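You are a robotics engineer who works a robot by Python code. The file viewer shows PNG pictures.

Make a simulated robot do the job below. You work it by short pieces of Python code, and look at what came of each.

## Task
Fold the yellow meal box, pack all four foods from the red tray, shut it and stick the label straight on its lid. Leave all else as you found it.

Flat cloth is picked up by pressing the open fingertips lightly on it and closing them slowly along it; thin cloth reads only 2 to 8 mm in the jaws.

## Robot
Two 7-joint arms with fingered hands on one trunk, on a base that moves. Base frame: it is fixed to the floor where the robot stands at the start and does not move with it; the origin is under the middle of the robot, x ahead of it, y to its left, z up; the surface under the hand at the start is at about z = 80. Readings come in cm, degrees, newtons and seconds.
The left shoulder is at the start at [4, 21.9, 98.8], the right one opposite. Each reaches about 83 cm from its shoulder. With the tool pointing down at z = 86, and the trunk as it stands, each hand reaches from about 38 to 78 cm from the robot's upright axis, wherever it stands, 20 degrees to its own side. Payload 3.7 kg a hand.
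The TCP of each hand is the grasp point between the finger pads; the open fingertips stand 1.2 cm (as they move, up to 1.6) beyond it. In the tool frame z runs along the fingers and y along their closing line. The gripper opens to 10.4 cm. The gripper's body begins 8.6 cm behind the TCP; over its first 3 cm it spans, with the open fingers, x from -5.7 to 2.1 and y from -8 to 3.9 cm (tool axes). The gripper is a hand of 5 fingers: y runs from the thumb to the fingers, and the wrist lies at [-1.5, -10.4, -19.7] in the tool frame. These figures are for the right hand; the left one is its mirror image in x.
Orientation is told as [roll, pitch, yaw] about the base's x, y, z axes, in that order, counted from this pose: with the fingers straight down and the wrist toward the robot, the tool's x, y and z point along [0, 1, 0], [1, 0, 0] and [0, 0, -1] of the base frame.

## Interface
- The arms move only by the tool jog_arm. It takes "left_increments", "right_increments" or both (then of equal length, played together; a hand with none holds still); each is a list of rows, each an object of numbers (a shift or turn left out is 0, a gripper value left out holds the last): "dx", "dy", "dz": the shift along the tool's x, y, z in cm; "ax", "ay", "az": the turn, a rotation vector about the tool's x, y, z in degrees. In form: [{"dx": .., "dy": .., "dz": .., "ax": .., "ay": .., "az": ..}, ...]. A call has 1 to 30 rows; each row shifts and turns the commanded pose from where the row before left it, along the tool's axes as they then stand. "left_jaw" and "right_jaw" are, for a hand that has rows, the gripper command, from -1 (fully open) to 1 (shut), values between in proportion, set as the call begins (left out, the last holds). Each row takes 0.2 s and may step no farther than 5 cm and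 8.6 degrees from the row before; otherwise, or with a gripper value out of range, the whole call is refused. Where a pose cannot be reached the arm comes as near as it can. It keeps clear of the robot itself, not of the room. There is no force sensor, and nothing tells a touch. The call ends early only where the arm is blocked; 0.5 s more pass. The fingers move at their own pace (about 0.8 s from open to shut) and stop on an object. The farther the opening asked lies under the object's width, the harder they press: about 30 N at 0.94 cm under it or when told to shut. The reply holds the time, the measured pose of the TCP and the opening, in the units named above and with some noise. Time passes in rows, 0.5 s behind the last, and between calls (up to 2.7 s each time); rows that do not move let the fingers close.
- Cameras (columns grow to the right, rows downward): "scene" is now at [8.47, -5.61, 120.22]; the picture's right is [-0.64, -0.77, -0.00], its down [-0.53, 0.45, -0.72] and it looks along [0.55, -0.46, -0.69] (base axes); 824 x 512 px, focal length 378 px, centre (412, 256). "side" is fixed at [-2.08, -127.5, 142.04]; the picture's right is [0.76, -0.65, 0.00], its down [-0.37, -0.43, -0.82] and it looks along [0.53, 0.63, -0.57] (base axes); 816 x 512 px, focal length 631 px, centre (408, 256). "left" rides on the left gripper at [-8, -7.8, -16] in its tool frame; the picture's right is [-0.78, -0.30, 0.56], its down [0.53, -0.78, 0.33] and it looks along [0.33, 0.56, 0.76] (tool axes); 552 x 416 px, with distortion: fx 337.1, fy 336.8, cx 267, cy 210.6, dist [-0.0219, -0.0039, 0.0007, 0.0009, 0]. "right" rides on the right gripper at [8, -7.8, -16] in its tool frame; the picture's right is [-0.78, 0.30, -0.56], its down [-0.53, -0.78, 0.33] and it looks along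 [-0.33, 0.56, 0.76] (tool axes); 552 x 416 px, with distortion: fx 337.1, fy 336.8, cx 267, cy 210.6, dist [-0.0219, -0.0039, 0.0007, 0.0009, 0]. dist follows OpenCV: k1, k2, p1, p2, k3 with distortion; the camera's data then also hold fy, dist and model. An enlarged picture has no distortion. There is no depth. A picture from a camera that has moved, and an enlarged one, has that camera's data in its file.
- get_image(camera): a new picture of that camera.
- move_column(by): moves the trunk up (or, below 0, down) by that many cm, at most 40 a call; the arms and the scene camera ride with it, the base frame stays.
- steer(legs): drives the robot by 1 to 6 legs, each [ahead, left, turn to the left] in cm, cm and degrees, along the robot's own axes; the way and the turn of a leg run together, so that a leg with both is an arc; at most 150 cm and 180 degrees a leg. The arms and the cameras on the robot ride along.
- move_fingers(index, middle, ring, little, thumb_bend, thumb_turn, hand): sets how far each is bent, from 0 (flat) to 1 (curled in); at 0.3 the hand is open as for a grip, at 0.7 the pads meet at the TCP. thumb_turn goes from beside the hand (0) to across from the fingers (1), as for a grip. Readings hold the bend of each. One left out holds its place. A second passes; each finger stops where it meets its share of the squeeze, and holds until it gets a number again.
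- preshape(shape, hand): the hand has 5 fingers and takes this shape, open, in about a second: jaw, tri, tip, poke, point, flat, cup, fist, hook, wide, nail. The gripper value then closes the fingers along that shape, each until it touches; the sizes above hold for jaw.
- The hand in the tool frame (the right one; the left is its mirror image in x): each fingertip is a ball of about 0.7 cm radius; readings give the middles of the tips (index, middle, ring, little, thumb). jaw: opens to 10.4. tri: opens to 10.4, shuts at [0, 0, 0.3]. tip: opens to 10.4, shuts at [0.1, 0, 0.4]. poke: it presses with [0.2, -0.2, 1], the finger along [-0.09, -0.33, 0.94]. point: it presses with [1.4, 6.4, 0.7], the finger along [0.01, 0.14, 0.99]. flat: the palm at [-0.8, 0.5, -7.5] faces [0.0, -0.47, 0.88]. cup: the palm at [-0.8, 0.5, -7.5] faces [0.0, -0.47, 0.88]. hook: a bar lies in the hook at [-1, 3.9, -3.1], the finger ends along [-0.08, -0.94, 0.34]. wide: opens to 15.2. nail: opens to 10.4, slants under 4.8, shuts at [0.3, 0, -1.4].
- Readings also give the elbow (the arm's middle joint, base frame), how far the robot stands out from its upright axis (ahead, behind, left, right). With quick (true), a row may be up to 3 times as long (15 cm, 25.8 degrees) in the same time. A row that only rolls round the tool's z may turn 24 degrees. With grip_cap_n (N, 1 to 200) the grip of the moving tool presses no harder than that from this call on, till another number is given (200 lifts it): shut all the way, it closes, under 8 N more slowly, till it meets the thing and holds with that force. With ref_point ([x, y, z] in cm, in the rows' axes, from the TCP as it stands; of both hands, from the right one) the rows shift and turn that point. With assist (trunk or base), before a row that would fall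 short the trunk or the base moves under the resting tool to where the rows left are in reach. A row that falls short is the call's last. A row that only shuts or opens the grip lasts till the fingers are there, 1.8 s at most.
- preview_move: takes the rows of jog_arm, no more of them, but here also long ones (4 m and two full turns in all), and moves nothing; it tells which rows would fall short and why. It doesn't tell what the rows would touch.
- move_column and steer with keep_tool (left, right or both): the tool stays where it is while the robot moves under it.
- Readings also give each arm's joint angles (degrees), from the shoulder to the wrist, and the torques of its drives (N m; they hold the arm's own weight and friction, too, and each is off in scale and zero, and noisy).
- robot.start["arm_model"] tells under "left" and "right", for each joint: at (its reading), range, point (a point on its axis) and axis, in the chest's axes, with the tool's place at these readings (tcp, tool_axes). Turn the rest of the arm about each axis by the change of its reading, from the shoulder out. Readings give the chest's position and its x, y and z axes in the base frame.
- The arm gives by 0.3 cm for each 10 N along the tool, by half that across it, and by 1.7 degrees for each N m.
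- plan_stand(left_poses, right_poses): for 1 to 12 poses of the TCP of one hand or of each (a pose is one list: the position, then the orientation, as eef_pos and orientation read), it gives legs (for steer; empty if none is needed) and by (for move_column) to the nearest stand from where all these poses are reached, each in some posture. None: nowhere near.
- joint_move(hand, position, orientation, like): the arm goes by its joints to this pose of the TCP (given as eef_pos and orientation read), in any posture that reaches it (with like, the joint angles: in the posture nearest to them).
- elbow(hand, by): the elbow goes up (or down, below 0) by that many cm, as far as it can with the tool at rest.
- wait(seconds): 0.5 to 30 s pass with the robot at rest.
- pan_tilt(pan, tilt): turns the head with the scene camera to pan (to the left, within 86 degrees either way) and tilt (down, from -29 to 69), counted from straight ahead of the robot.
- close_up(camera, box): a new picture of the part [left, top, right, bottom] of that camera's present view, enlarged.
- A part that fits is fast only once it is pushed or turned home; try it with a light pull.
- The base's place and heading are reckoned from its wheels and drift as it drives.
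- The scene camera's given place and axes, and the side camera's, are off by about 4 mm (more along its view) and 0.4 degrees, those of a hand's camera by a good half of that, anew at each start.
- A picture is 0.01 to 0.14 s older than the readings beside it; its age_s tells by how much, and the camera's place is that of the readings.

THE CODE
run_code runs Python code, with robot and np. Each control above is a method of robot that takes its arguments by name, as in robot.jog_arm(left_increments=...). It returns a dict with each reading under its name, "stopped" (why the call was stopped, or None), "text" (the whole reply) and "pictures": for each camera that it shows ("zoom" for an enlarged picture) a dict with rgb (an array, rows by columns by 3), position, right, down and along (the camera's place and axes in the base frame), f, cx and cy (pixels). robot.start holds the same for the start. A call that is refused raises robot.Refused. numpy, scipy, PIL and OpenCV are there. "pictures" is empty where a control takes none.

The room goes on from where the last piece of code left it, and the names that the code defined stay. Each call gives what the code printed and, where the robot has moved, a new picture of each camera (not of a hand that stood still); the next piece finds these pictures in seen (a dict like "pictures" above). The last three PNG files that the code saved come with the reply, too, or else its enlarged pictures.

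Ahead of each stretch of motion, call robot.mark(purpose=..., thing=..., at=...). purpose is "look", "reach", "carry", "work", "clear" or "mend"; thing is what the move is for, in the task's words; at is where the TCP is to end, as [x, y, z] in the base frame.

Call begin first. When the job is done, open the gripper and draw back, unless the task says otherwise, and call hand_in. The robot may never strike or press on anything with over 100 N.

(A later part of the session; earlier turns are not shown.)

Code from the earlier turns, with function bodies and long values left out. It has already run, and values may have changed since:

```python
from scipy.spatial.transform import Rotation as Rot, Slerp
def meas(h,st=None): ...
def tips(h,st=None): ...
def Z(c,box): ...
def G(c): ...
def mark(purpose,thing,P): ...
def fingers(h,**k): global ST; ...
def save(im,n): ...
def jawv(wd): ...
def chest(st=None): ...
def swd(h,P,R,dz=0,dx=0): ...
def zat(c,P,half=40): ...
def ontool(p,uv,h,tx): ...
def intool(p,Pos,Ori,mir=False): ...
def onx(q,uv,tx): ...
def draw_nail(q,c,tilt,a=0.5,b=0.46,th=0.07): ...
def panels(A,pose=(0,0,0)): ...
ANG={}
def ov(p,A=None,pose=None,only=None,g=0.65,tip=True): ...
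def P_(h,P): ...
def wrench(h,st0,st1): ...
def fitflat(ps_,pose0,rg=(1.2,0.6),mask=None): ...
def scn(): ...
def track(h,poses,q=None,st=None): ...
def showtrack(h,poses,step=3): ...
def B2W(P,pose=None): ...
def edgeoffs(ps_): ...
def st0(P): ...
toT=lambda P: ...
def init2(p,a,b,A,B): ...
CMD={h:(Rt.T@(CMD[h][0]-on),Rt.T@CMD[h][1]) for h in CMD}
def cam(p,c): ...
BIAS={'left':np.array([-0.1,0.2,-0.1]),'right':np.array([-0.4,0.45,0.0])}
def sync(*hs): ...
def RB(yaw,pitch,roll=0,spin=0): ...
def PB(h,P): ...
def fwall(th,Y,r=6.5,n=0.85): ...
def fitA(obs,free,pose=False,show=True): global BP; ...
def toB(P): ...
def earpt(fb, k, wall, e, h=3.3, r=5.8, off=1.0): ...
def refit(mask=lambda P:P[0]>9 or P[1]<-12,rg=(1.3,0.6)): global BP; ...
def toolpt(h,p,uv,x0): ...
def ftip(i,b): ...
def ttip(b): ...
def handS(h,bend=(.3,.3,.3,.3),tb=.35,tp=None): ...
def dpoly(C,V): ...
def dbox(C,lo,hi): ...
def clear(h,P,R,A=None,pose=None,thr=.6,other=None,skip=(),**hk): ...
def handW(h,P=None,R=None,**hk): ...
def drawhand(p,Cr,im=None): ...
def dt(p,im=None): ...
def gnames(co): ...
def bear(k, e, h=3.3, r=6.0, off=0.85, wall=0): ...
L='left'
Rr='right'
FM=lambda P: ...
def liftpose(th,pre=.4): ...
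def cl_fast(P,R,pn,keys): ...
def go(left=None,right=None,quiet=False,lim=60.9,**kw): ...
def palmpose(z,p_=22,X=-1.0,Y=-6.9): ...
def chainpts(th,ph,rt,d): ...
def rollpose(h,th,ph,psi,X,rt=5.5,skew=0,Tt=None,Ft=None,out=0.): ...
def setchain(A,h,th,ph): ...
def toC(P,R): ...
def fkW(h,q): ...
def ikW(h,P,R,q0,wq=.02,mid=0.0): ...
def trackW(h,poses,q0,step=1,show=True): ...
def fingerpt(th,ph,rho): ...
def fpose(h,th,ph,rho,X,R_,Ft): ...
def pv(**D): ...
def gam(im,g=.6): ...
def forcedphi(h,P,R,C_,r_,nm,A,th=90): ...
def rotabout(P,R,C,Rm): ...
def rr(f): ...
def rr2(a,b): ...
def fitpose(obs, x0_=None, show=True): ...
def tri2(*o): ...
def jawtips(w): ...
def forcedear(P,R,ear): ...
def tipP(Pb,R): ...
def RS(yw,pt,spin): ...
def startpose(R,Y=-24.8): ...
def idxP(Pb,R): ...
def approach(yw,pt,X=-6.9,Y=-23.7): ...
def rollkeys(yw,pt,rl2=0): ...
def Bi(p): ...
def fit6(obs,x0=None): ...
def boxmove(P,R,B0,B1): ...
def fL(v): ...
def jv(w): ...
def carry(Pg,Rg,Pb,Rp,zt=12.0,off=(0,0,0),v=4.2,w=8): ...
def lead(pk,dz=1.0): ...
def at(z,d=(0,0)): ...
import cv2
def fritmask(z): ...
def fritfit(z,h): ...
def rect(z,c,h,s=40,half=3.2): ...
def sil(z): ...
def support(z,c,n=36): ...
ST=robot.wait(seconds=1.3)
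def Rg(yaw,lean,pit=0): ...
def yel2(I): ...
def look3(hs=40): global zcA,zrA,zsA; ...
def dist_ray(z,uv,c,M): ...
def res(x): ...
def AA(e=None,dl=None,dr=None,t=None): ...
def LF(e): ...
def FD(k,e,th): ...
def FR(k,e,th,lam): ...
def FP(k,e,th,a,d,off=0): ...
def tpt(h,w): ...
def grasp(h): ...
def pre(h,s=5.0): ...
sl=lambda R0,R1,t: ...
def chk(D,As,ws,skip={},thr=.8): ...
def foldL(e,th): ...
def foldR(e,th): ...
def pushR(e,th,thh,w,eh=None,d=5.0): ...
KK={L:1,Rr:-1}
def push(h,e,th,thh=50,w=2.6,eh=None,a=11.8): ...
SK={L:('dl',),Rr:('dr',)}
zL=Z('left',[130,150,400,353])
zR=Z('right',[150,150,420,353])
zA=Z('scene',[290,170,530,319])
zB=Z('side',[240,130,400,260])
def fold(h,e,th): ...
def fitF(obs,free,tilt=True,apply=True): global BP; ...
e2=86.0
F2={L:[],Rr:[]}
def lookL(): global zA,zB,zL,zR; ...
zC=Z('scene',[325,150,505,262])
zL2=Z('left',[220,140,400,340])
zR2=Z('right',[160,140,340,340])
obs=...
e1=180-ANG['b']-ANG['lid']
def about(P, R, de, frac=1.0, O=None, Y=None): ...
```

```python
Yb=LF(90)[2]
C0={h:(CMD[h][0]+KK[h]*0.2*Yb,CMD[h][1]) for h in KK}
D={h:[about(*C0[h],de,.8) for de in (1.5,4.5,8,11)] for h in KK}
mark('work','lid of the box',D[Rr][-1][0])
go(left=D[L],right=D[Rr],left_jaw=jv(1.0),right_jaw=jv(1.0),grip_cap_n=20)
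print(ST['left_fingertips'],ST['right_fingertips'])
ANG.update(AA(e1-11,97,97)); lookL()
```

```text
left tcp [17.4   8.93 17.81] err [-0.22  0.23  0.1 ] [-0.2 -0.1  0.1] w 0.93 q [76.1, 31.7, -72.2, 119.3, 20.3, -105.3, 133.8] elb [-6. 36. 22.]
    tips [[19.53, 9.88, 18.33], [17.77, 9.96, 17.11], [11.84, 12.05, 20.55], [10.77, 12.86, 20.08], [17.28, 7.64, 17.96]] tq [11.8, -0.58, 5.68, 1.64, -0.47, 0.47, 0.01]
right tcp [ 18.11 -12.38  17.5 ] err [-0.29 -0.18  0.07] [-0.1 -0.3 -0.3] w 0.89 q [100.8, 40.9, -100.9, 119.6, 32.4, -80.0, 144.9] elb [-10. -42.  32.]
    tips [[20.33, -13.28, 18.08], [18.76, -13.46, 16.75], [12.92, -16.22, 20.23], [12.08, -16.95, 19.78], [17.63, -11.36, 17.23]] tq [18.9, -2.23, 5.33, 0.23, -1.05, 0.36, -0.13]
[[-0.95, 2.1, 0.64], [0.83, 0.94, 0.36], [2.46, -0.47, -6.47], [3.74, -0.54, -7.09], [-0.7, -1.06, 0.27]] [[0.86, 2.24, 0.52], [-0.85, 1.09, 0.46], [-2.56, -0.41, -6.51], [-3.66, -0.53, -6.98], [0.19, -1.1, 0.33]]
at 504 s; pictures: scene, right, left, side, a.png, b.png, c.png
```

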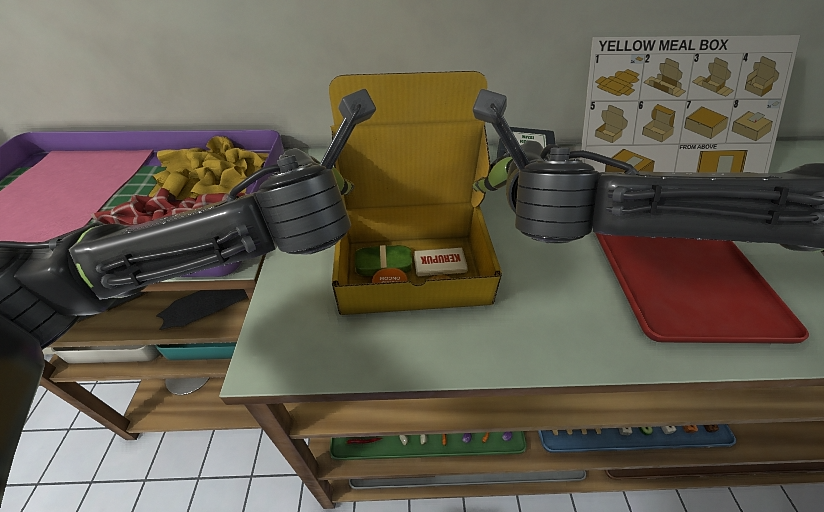

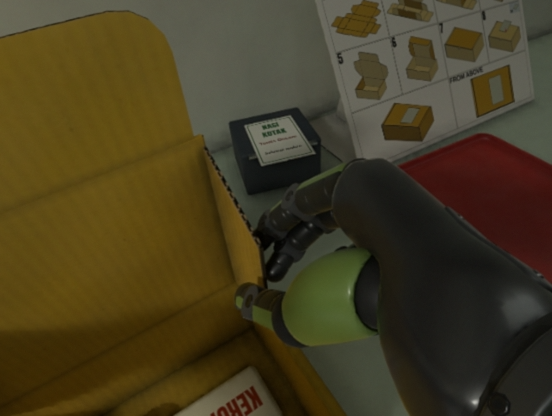

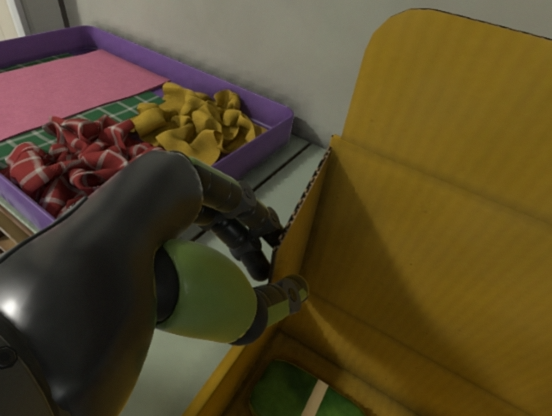

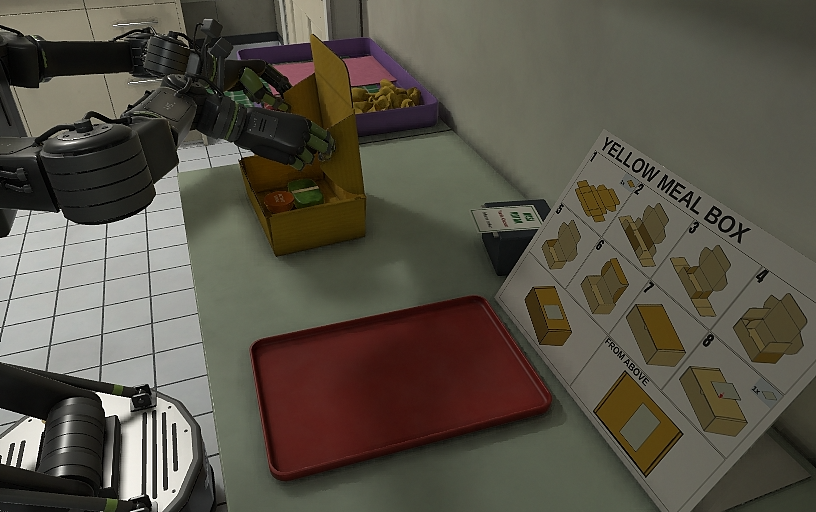

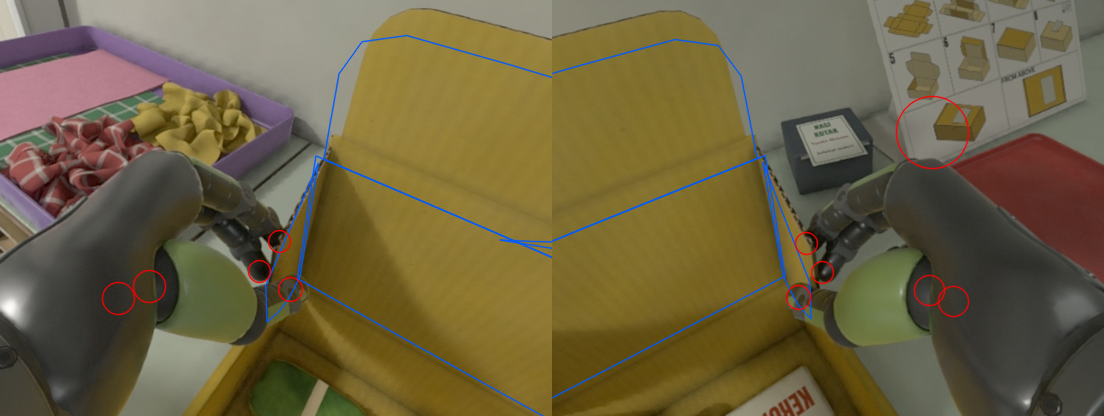

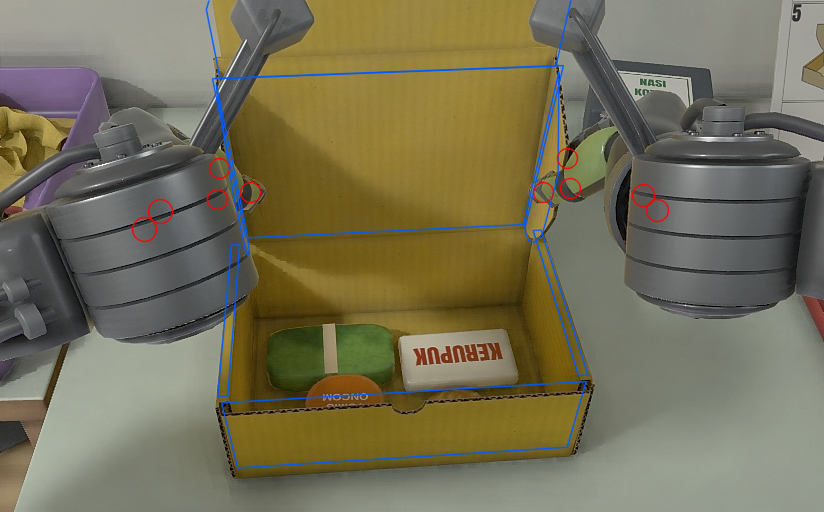

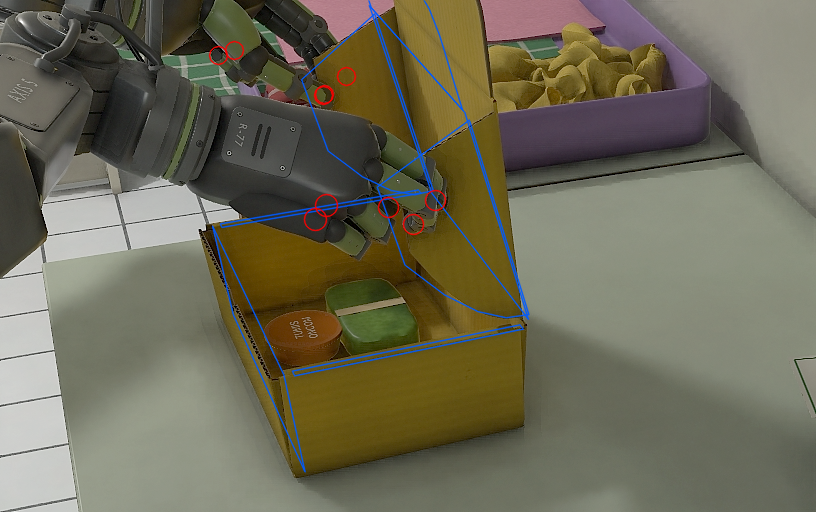

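```python
zL2=Z('left',[220,110,400,340]); zR2=Z('right',[160,110,340,340]); zC=Z('scene',[325,150,505,262])
save(np.hstack([gam(zL2['rgb'],.5),gam(zR2['rgb'],.5)]),'a.png'); save(gam(zC['rgb']),'b.png'); print(ST['left_bend'],ST['right_bend'])
```

```text
[0.57, 0.68, 1.0, 1.0, 0.67, 0.98] [0.56, 0.67, 1.0, 1.0, 0.69, 1.0]
at 504 s; pictures: a.png, b.png
```

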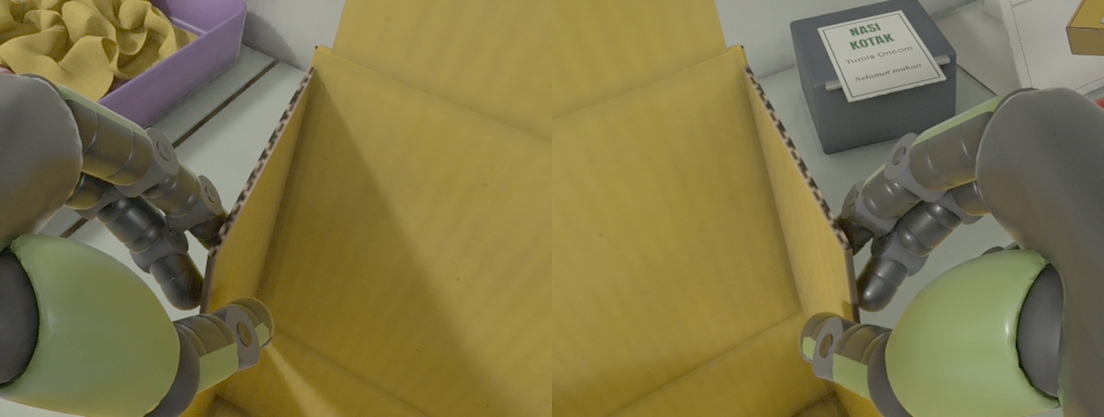

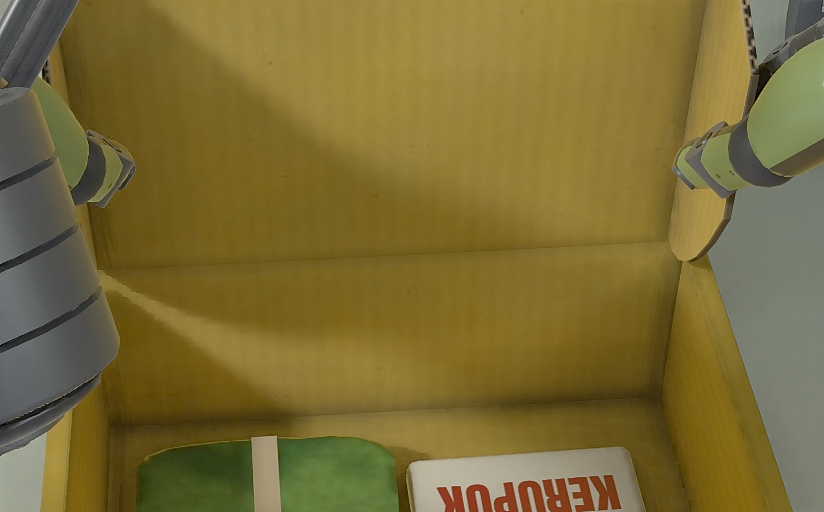

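```python
obs=[(zA,(225,411),'f',2),(zA,(583,394),'f',1),(zA,(235,478),'box',(-8.3,12.35,0)),(zA,(575,455),'box',(-8.3,-12.35,0)),(zA,(556,57),'lid',1),
 (zC,(724,219),'dr',4),(zC,(750,72),'dr',5),(zC,(668,242),'lid',0),(zC,(106,271),'lid',3),
 (zB,(298,478),'box',(-8.33,-12.45,0)),(zB,(523,427),'box',(8.33,-12.45,0)),(zB,(526,323),'sr',2),(zB,(279,379),'sr',3),(zB,(494,101),'lid',1),
 (zL2,(318,47),'lid',2),(zL2,(313,70),'dl',6),(zL2,(214,257),'dl',5),(zR2,(741-552,46),'lid',1),(zR2,(746-552,68),'dr',6),(zR2,(846-552,253),'dr',5)]
fitF(obs,['lid','dl','dr'],apply=False); fitF(obs,['lid','dl','dr'],tilt=False)
e1=180-ANG['b']-ANG['lid']; print(e1)
for h in KK:
    O,u,f,o=FD(KK[h],e1,ANG['dl' if h==L else 'dr']); print(h,((meas(h)[0]-O)@np.c_[u,f,o]).round(2),((tips(h)[[0,1,4]]-O)@np.c_[u,f,o]).round(2).tolist(),(np.c_[u,f,o].T@meas(h)[1]).round(2).T.tolist())
```

```text
pose [16.81 -1.82  2.42 -0.13 -0.2  -0.5 ] {'lid': 8.7, 'dl': 94.0, 'dr': 91.7} res [0.17 0.47 0.02 0.18 0.62 0.07 0.16 0.23 0.39 0.25 0.39 0.43 0.07 0.2
 0.16 0.14 0.04 0.11 0.3  0.25]
pose [16.68 -1.82  2.73 -0.    0.   -0.  ] {'lid': 9.1, 'dl': 93.9, 'dr': 92.1} res [0.18 0.61 0.05 0.11 0.64 0.06 0.16 0.2  0.43 0.21 0.3  0.42 0.16 0.19
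 0.15 0.15 0.08 0.07 0.3  0.25]
85.35378870767462
left [10.48  6.77 -0.09] [[10.81, 4.51, 0.6], [9.75, 6.35, 0.9], [10.64, 7.02, -1.36]] [[-0.66, 0.5, 0.57], [0.09, -0.69, 0.71], [-0.75, -0.52, -0.41]]
right [10.19  7.09 -0.37] [[10.59, 4.85, 0.55], [9.4, 6.53, 0.71], [9.96, 7.58, -1.4]] [[0.66, -0.5, -0.57], [0.1, -0.69, 0.72], [-0.75, -0.53, -0.4]]
at 504 s; pictures: none, as the robot has not moved
```

```python
O,u,Yb,m=LF(e1)
sh={L:1.0*u-1.9*m,Rr:1.25*u-2.25*m}
D={h:[(CMD[h][0]+sh[h]*t,CMD[h][1]) for t in (.25,.7,1.0)] for h in KK}
mark('reach','dust flaps of the lid',D[Rr][-1][0])
go(left=D[L],right=D[Rr],quiet=True)
go(left=[CMD[L]]*3,right=[CMD[Rr]]*3,left_jaw=1,right_jaw=1,grip_cap_n=10)
print(ST['left_fingertips'],ST['right_fingertips'],ST['left_bend'],ST['right_bend'])
lookL()
```

```text
left tcp [19.29  8.97 18.58] err [-0.14  0.18 -0.28] [0.2 0.2 0.5] w 0.5 q [77.3, 30.7, -71.1, 115.1, 21.2, -103.5, 131.5] elb [-5. 36. 22.]
    tips [[20.95, 9.59, 19.02], [19.34, 9.83, 17.83], [13.72, 11.89, 21.23], [12.79, 12.48, 20.72], [19.07, 8.09, 18.46]] tq [13.59, -2.62, 6.21, 2.52, -0.82, 1.45, 0.18]
right tcp [ 20.4  -12.61  18.98] err [-0.14 -0.5   0.12] [-0.1 -0.1 -0.9] w 0.62 q [101.5, 39.7, -99.3, 114.4, 34.8, -77.9, 141.5] elb [-10. -41.  33.]
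    tips [[22.29, -13.33, 19.51], [20.7, -13.51, 18.24], [15.2, -16.17, 21.55], [14.32, -16.89, 21.16], [20.27, -11.88, 18.75]] tq [21.34, -4.58, 6.5, 1.14, -1.4, 1.2, -0.09]
[[-0.84, 1.54, 0.51], [0.93, 0.61, 0.27], [2.49, -0.6, -6.33], [3.62, -0.76, -6.74], [-0.25, -0.84, 0.25]] [[0.8, 1.89, 0.44], [-0.89, 0.74, 0.33], [-2.56, -0.58, -6.28], [-3.63, -0.72, -6.81], [0.2, -0.64, 0.38]] [0.62, 0.71, 1.0, 1.0, 0.72, 1.0] [0.6, 0.7, 1.0, 1.0, 0.71, 1.0]
at 507 s; pictures: scene, right, left, side, a.png, b.png, c.png
```

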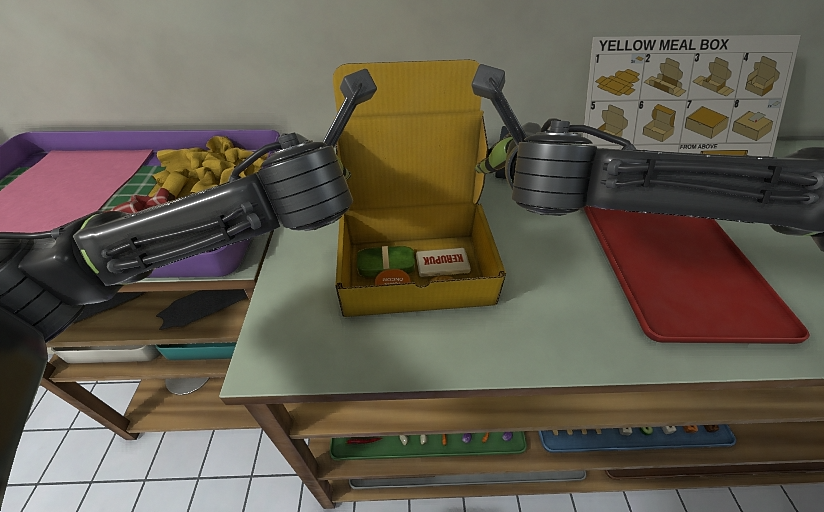

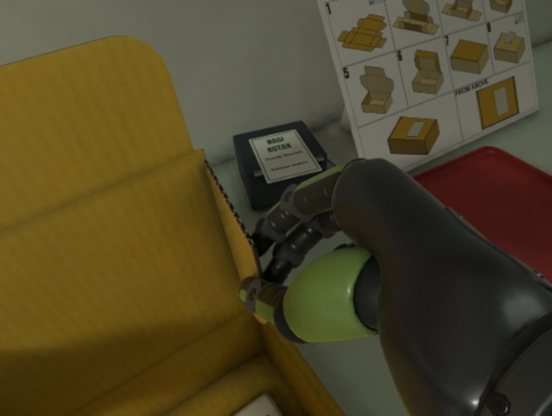

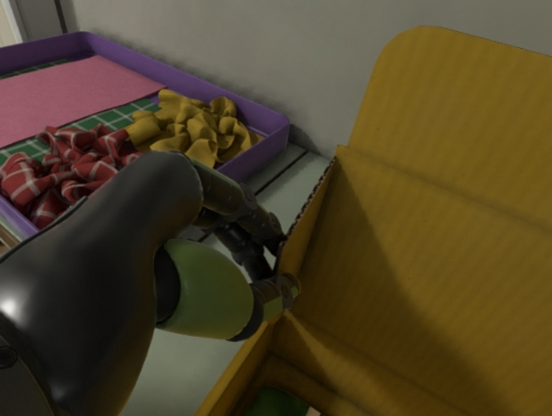

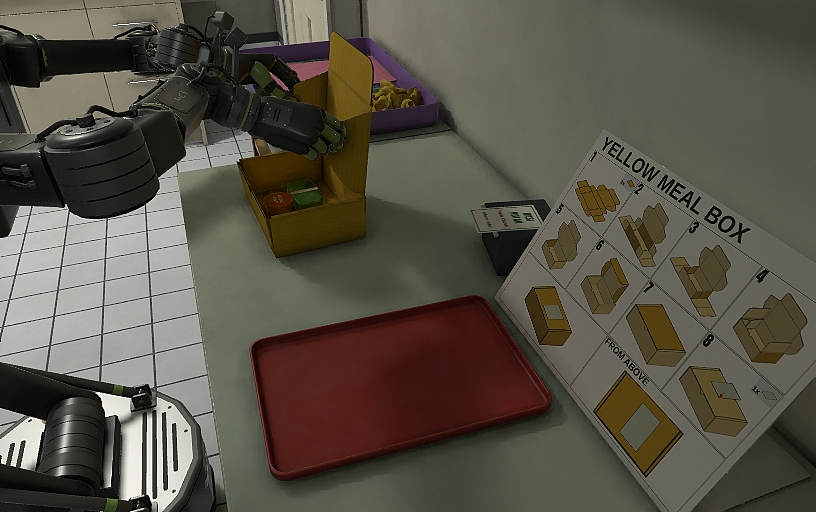

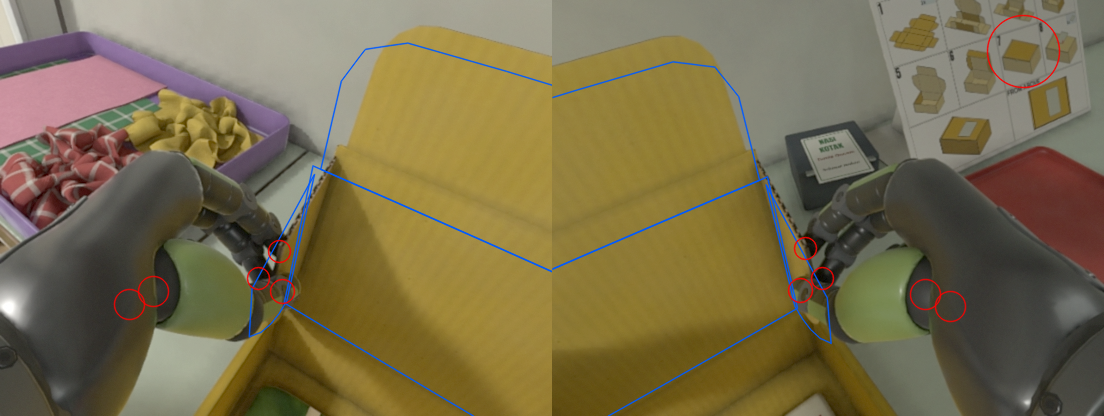

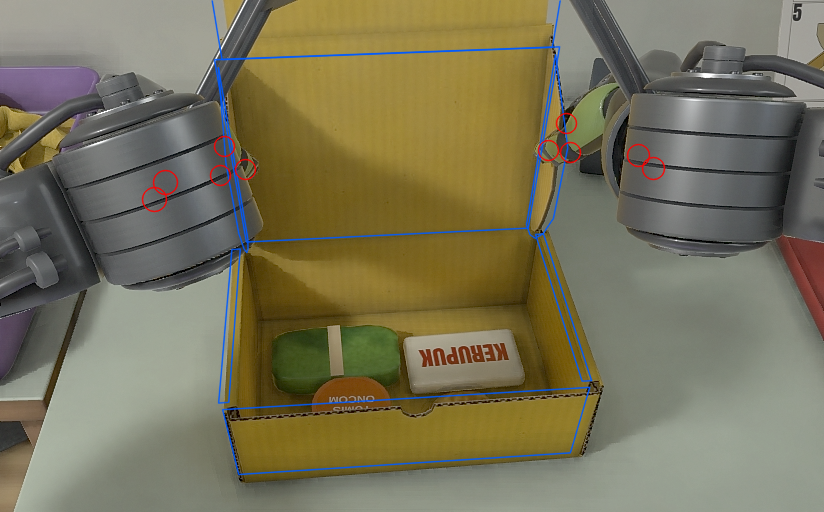

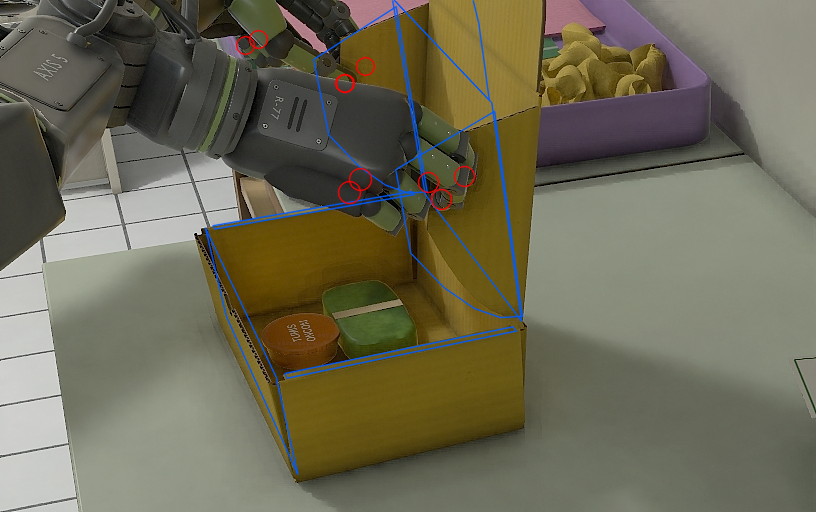

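```python
zL2=Z('left',[220,110,400,340]); zR2=Z('right',[160,110,340,340]); zC=Z('scene',[325,105,525,229])
save(np.hstack([gam(zL2['rgb'],.5),gam(zR2['rgb'],.5)]),'a.png'); save(gam(zC['rgb']),'b.png')
```

```text
at 507 s; pictures: a.png, b.png
```

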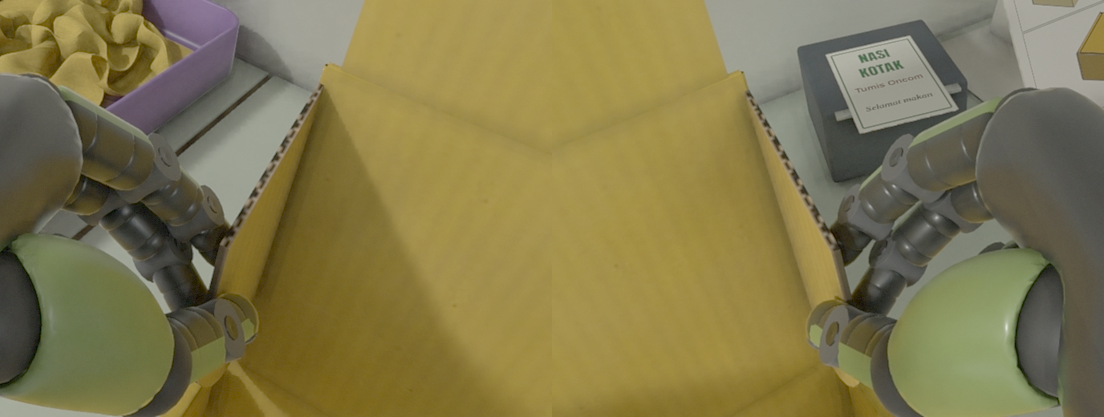

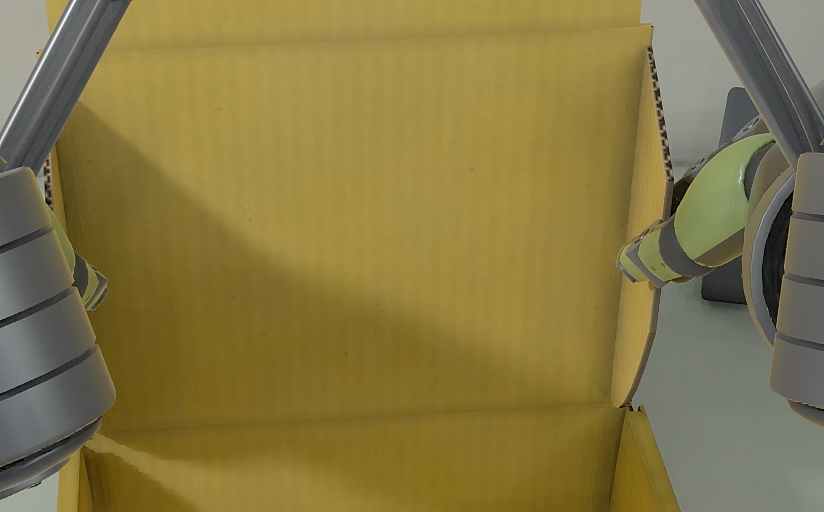

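```python
obs=[(zA,(231,416),'f',2),(zA,(592,394),'f',1),(zA,(241,482),'box',(-8.3,12.35,0)),(zA,(583,456),'box',(-8.3,-12.35,0)),
 (zC,(651,28),'lid',1),(zC,(39,52),'lid',2),(zC,(652,330),'dr',4),(zC,(666,183),'dr',5),(zC,(612,404),'lid',0),
 (zB,(297,482),'box',(-8.33,-12.45,0)),(zB,(524,427),'box',(8.33,-12.45,0)),(zB,(524,326),'sr',2),(zB,(279,384),'sr',3),(zB,(539,94),'lid',1),
 (zL2,(329,66),'lid',2),(zL2,(325,88),'dl',6),(zL2,(226,250),'dl',5),(zR2,(741-552,72),'lid',1),(zR2,(745-552,94),'dr',6),(zR2,(832-552,255),'dr',5)]
fitF(obs,['lid','dl','dr'],apply=False); fitF(obs,['lid','dl','dr'],tilt=False)
e1=180-ANG['b']-ANG['lid']; print(e1)
def where():
    for h in KK:
        O,u,f,o=FD(KK[h],e1,ANG['dl' if h==L else 'dr']); print(h,((meas(h)[0]-O)@np.c_[u,f,o]).round(2),((tips(h)[[0,1,4]]-O)@np.c_[u,f,o]).round(2).tolist())
where()
```

```text
pose [16.51 -2.19  3.4   0.02  0.16 -0.84] {'lid': -2.7, 'dl': 93.5, 'dr': 95.2} res [0.08 0.42 0.05 0.2  0.19 0.02 0.15 0.17 0.13 0.23 0.29 0.27 0.09 0.22
 0.12 0.18 0.05 0.12 0.22 0.14]
pose [16.45 -2.22  3.32  0.    0.   -0.  ] {'lid': -2.2, 'dl': 93.3, 'dr': 94.8} res [0.17 0.51 0.04 0.13 0.13 0.08 0.17 0.15 0.09 0.17 0.31 0.29 0.23 0.25
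 0.14 0.1  0.07 0.19 0.25 0.16]
96.6557608623417
left [9.97 6.54 0.13] [[10.61, 4.88, 0.56], [9.24, 6.3, 0.98], [9.82, 6.83, -0.72]]
right [10.35  6.75 -0.09] [[11.1, 4.91, 0.59], [9.65, 6.35, 0.8], [10.12, 6.87, -0.82]]
at 507 s; pictures: none, as the robot has not moved
```

```python
BIAS[L]=np.array([-0.14,0.2,-0.1]); BIAS[Rr]=np.array([-0.14,-0.35,0.12])
eN=95.3
seq=[(90,10.25,6.5,-.1),(76,10.4,6.1,-.3),(62,10.75,5.5,-.45),(55,11.2,4.7,-.5),(60,11.35,4.4,-.5),(73,11.35,4.45,-.35),(86,11.35,4.5,-.15),(95,11.35,4.5,0),(98,11.35,4.5,0)]
D={h:[(FP(KK[h],eN,th,a,d,o)-BIAS[h],CMD[h][1]) for th,a,d,o in seq] for h in KK}
print([(D[h][0][0]-CMD[h][0]).round(2) for h in KK],pv(left=D[L],right=D[Rr]))
mark('mend','dust flaps of the lid',D[Rr][-1][0])
go(left=D[L],right=D[Rr],left_jaw=jv(2.0),right_jaw=jv(2.0),grip_cap_n=10)
print(ST['left_fingertips'],ST['right_fingertips'])
zL2=Z('left',[220,110,400,340]); zR2=Z('right',[160,110,340,340]); zC=Z('scene',[325,105,525,229])
save(np.hstack([gam(zL2['rgb'],.5),gam(zR2['rgb'],.5)]),'a.png'); save(gam(zC['rgb']),'b.png')
```

```text
[array([-0.2 ,  0.11, -0.04]), array([-0.02, -0.71, -0.26])] 9 every row is in reach
left tcp [21.22  8.73 19.76] err [-0.18  0.23  0.03] [-0.   0.   0.4] w 2.05 q [79.2, 29.4, -70.5, 110.6, 22.5, -101.2, 129.6] elb [-5. 36. 23.]
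    tips [[23.21, 9.64, 20.33], [22.05, 10.43, 19.14], [16.09, 11.32, 21.81], [15.05, 12.0, 21.42], [20.37, 7.19, 19.36]] tq [13.8, -2.42, 5.8, 1.97, -0.57, 1.3, 0.09]
right tcp [ 22.52 -12.54  19.57] err [-0.1  -0.37  0.06] [ 0.   0.  -0.4] w 2.12 q [102.3, 38.4, -99.0, 109.4, 36.6, -74.6, 138.7] elb [-10. -41.  33.]
    tips [[24.42, -13.25, 20.1], [23.5, -14.11, 18.88], [17.77, -15.69, 21.6], [16.81, -16.55, 21.31], [21.46, -11.13, 19.06]] tq [21.56, -4.57, 6.56, 0.61, -1.32, 1.11, -0.04]
[[-0.95, 1.99, 0.53], [0.87, 1.75, 0.38], [2.48, -0.7, -5.53], [3.62, -0.84, -6.13], [-0.07, -1.78, 0.28]] [[0.8, 1.89, 0.44], [-0.94, 1.69, 0.41], [-2.49, -0.71, -5.47], [-3.6, -0.8, -6.18], [-0.02, -1.8, 0.32]]
at 509 s; pictures: scene, right, left, side, a.png, b.png
```

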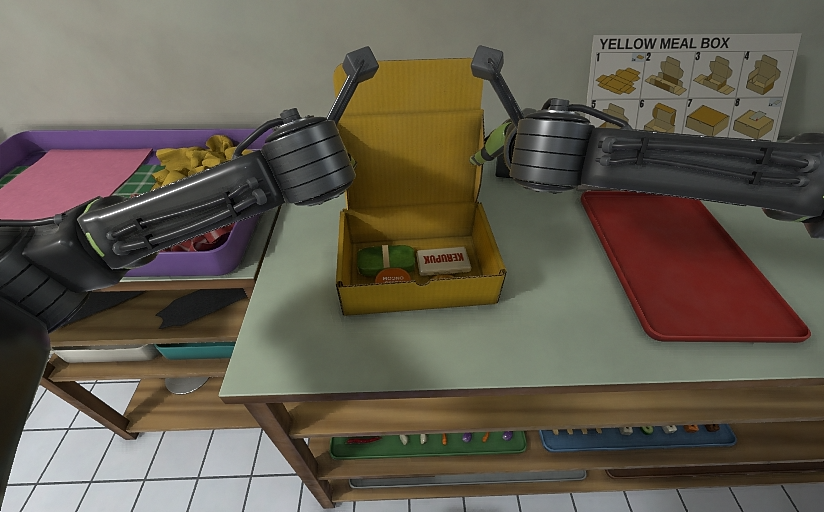

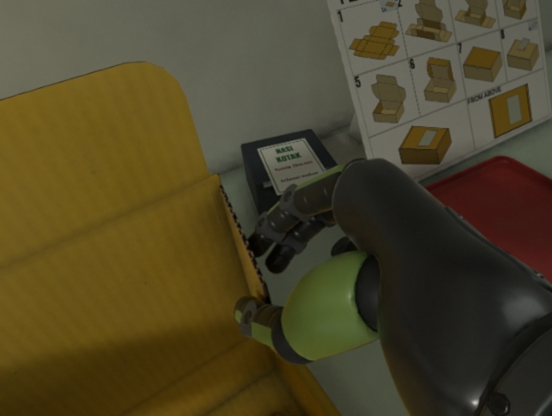

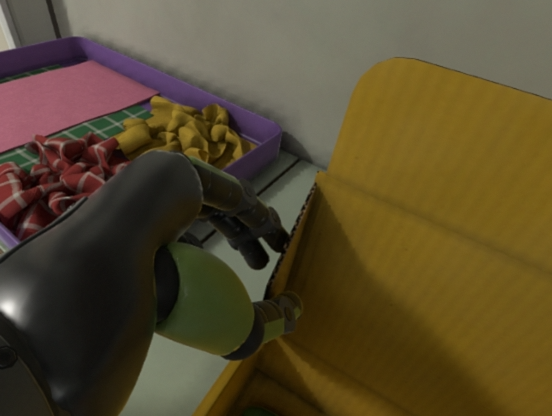

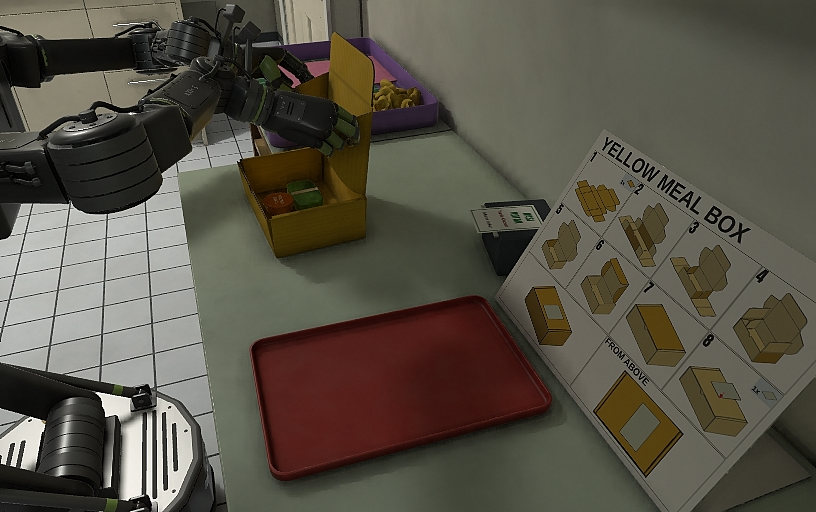

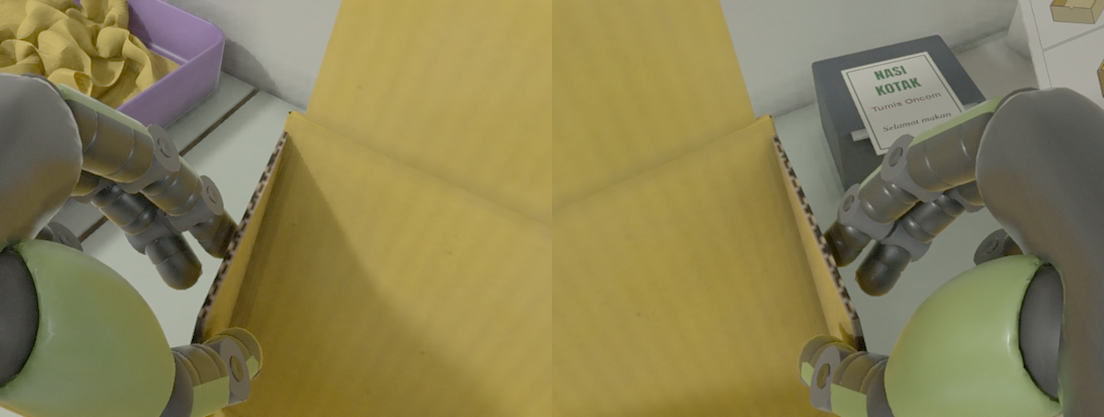

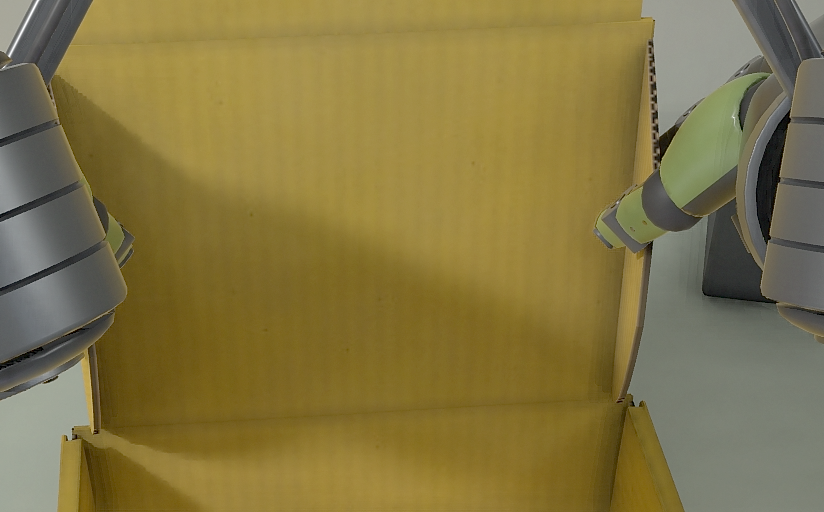

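```python
go(left=[CMD[L]]*2,right=[CMD[Rr]]*2,left_jaw=1,right_jaw=1,grip_cap_n=12)
print(ST['left_fingertips'],ST['right_fingertips'])
e1=97.0; C0=dict(CMD)
D={h:[about(*C0[h],de,.85) for de in (2,7,13,19,25,29.5,32)] for h in KK}
print(pv(left=D[L],right=D[Rr]))
mark('work','lid of the box',D[Rr][-1][0])
go(left=D[L],right=D[Rr])
ANG.update(AA(e1-32,97,97)); lookL()
```

```text
left tcp [21.11  8.5  19.62] err [-0.28  0.   -0.11] [-0.1  0.2  0.3] w 1.67 q [79.2, 29.4, -70.5, 110.6, 22.5, -101.1, 129.6] elb [-5. 36. 23.]
    tips [[23.09, 9.62, 20.24], [21.28, 9.42, 18.83], [15.99, 11.1, 21.69], [14.95, 11.78, 21.29], [20.1, 6.9, 19.09]] tq [13.57, -1.1, 6.05, 1.64, -0.75, 0.94, 0.1]
right tcp [ 22.53 -12.41  19.73] err [-0.1  -0.24  0.22] [ 0.1 -0.1 -0.2] w 1.51 q [102.3, 38.3, -99.0, 109.4, 36.6, -74.6, 138.6] elb [-10. -41.  33.]
    tips [[24.52, -13.13, 20.33], [22.89, -13.11, 18.81], [17.78, -15.58, 21.75], [16.82, -16.44, 21.46], [21.43, -10.93, 19.15]] tq [22.37, -3.25, 6.09, 0.4, -1.17, 0.84, -0.11]
[[-0.87, 2.15, 0.41], [0.93, 0.72, 0.35], [2.48, -0.7, -5.53], [3.62, -0.84, -6.13], [0.07, -1.94, 0.3]] [[0.88, 1.98, 0.43], [-0.88, 0.61, 0.57], [-2.49, -0.71, -5.47], [-3.6, -0.8, -6.18], [-0.04, -1.89, 0.39]]
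7 every row is in reach
left tcp [15.46  8.58 16.54] err [-0.18  0.42  0.33] [-0.2 -0.5  0.6] w 1.43 q [66.3, 32.4, -86.7, 124.7, -21.8, -105.3, 143.9] elb [-7. 37. 17.]
    tips [[16.81, 9.47, 17.91], [15.92, 9.59, 15.85], [9.15, 11.64, 16.39], [8.51, 12.37, 15.6], [15.18, 7.65, 16.3]] tq [9.48, -2.93, 3.86, 2.85, -0.22, 2.14, 0.0]
right tcp [ 16.82 -12.96  16.6 ] err [-0.16 -0.47  0.56] [ 0.1 -0.6 -0.9] w 1.44 q [80.5, 43.4, -101.4, 125.1, -15.9, -88.2, 156.9] elb [-11. -43.  24.]
    tips [[18.13, -13.64, 17.98], [17.4, -13.88, 16.1], [10.9, -16.66, 16.54], [10.41, -17.47, 15.67], [16.27, -12.23, 16.37]] tq [15.49, -5.37, 3.7, 3.69, -1.09, 2.06, -0.22]
at 513 s; pictures: scene, right, left, side, a.png, b.png, c.png
```

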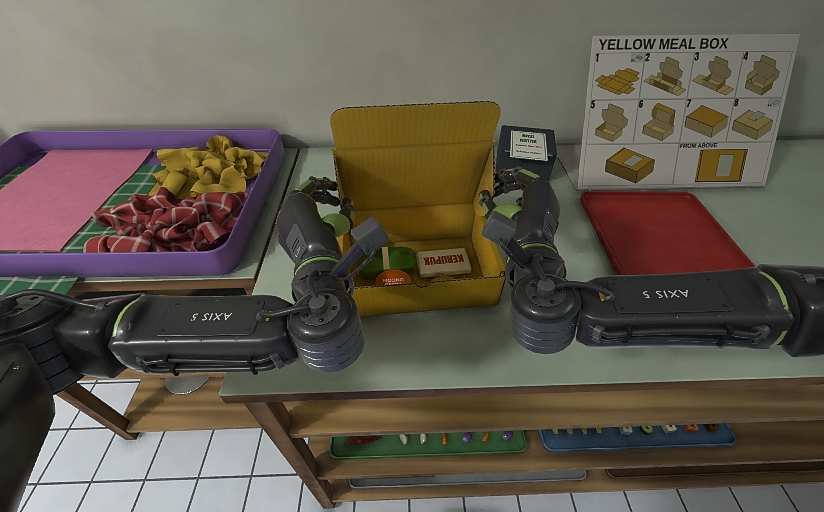

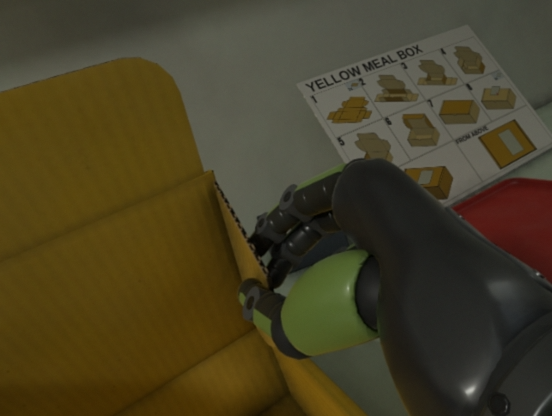

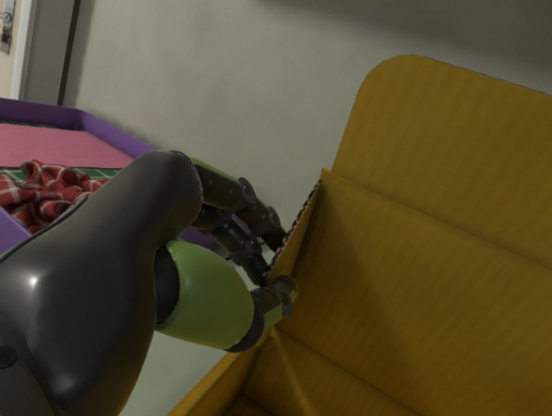

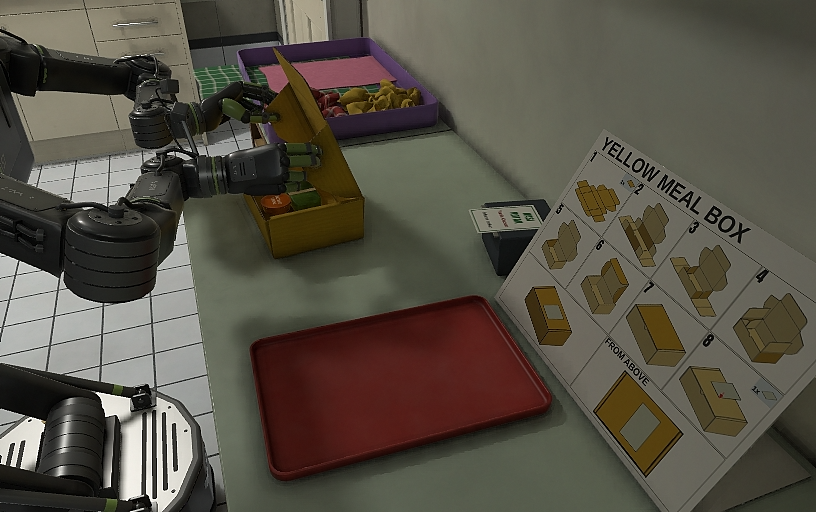

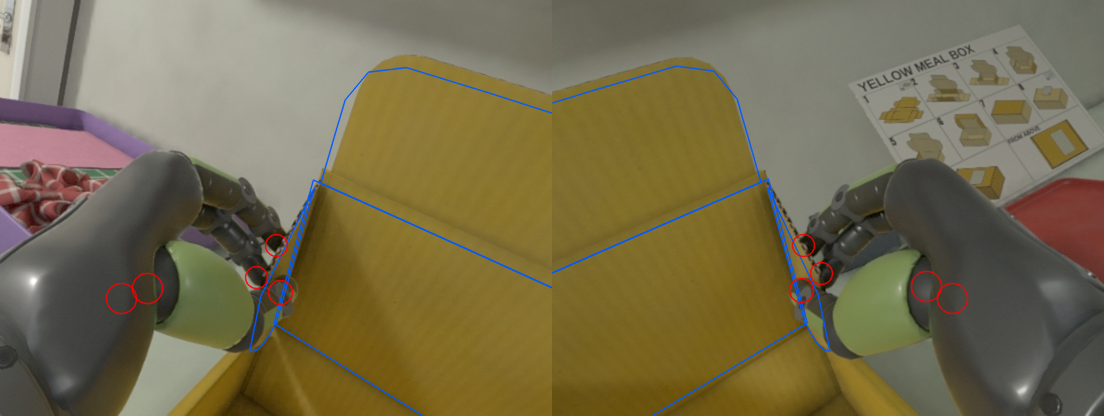

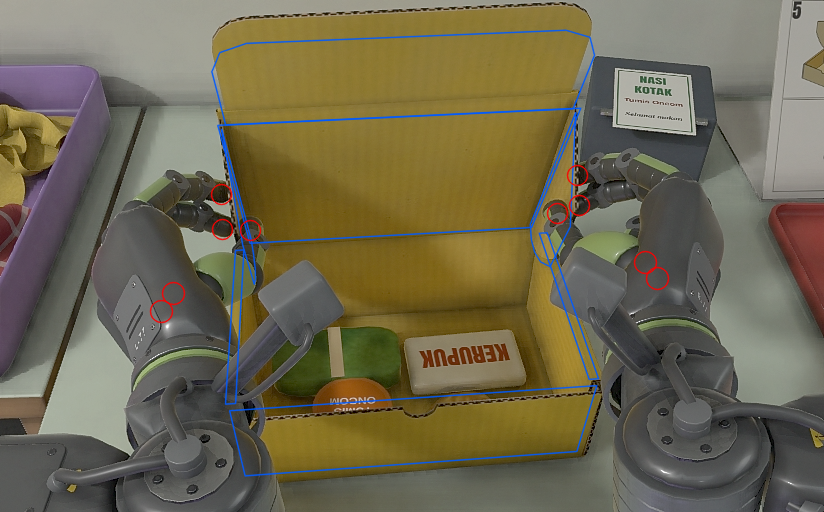

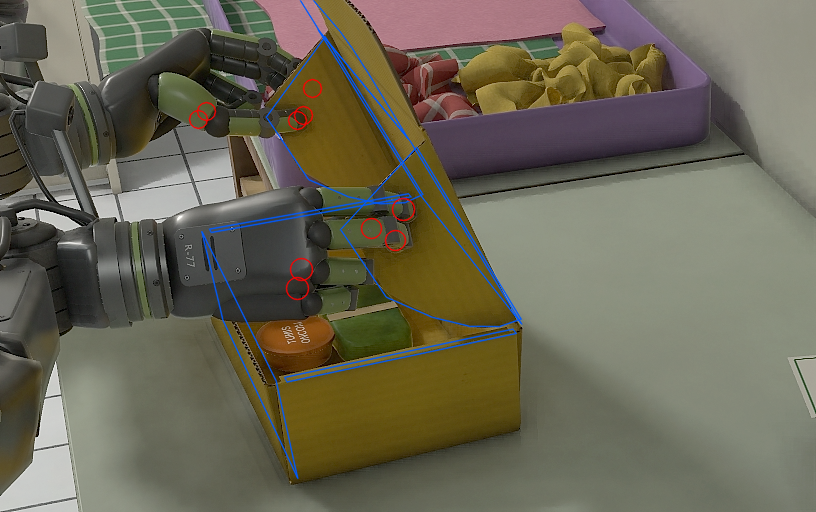

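```python
z1=Z('side',[300,165,380,215]); z2=Z('side',[270,100,350,150]); z3=Z('scene',[455,185,515,235]); z4=Z('scene',[325,190,385,240]); z5=Z('left',[180,280,340,415]); z6=Z('right',[200,280,360,415])
rs=lambda z:cv2.resize(gam(z['rgb'],.5),(552,400))
save(np.vstack([np.hstack([rs(z2),rs(z1)]),np.hstack([rs(z4),rs(z3)]),np.hstack([rs(z5),rs(z6)])]),'a.png')
```

```text
at 513 s; pictures: a.png
```

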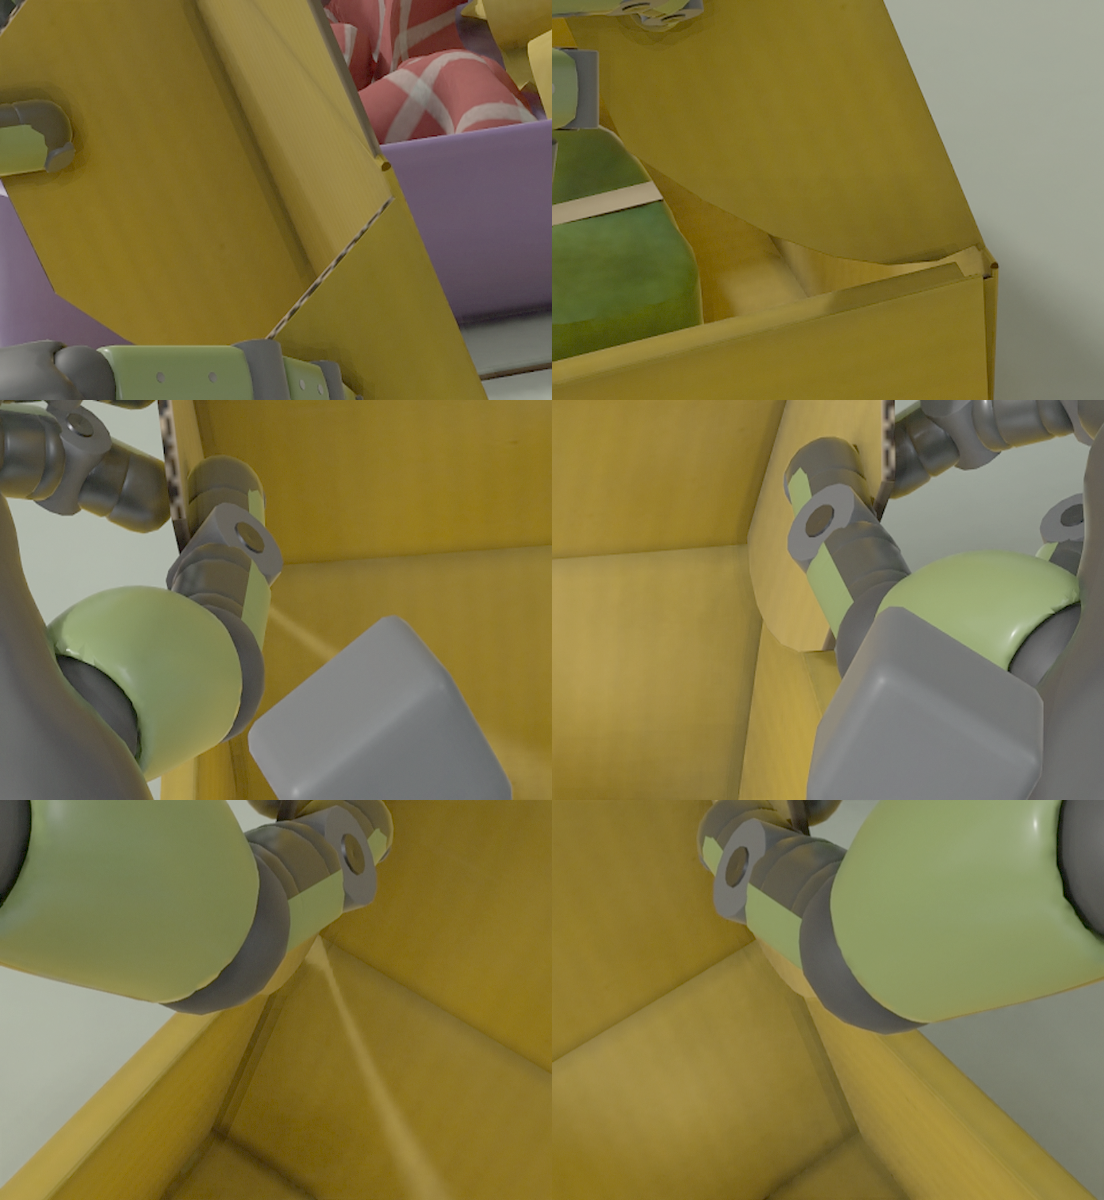

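```python
zL2=Z('left',[220,140,400,360]); zR2=Z('right',[160,140,340,360]); zC=Z('scene',[320,130,520,254])
save(np.hstack([gam(zL2['rgb'],.5),gam(zR2['rgb'],.5)]),'a.png'); save(gam(zC['rgb']),'b.png')
```

```text
at 513 s; pictures: a.png, b.png
```

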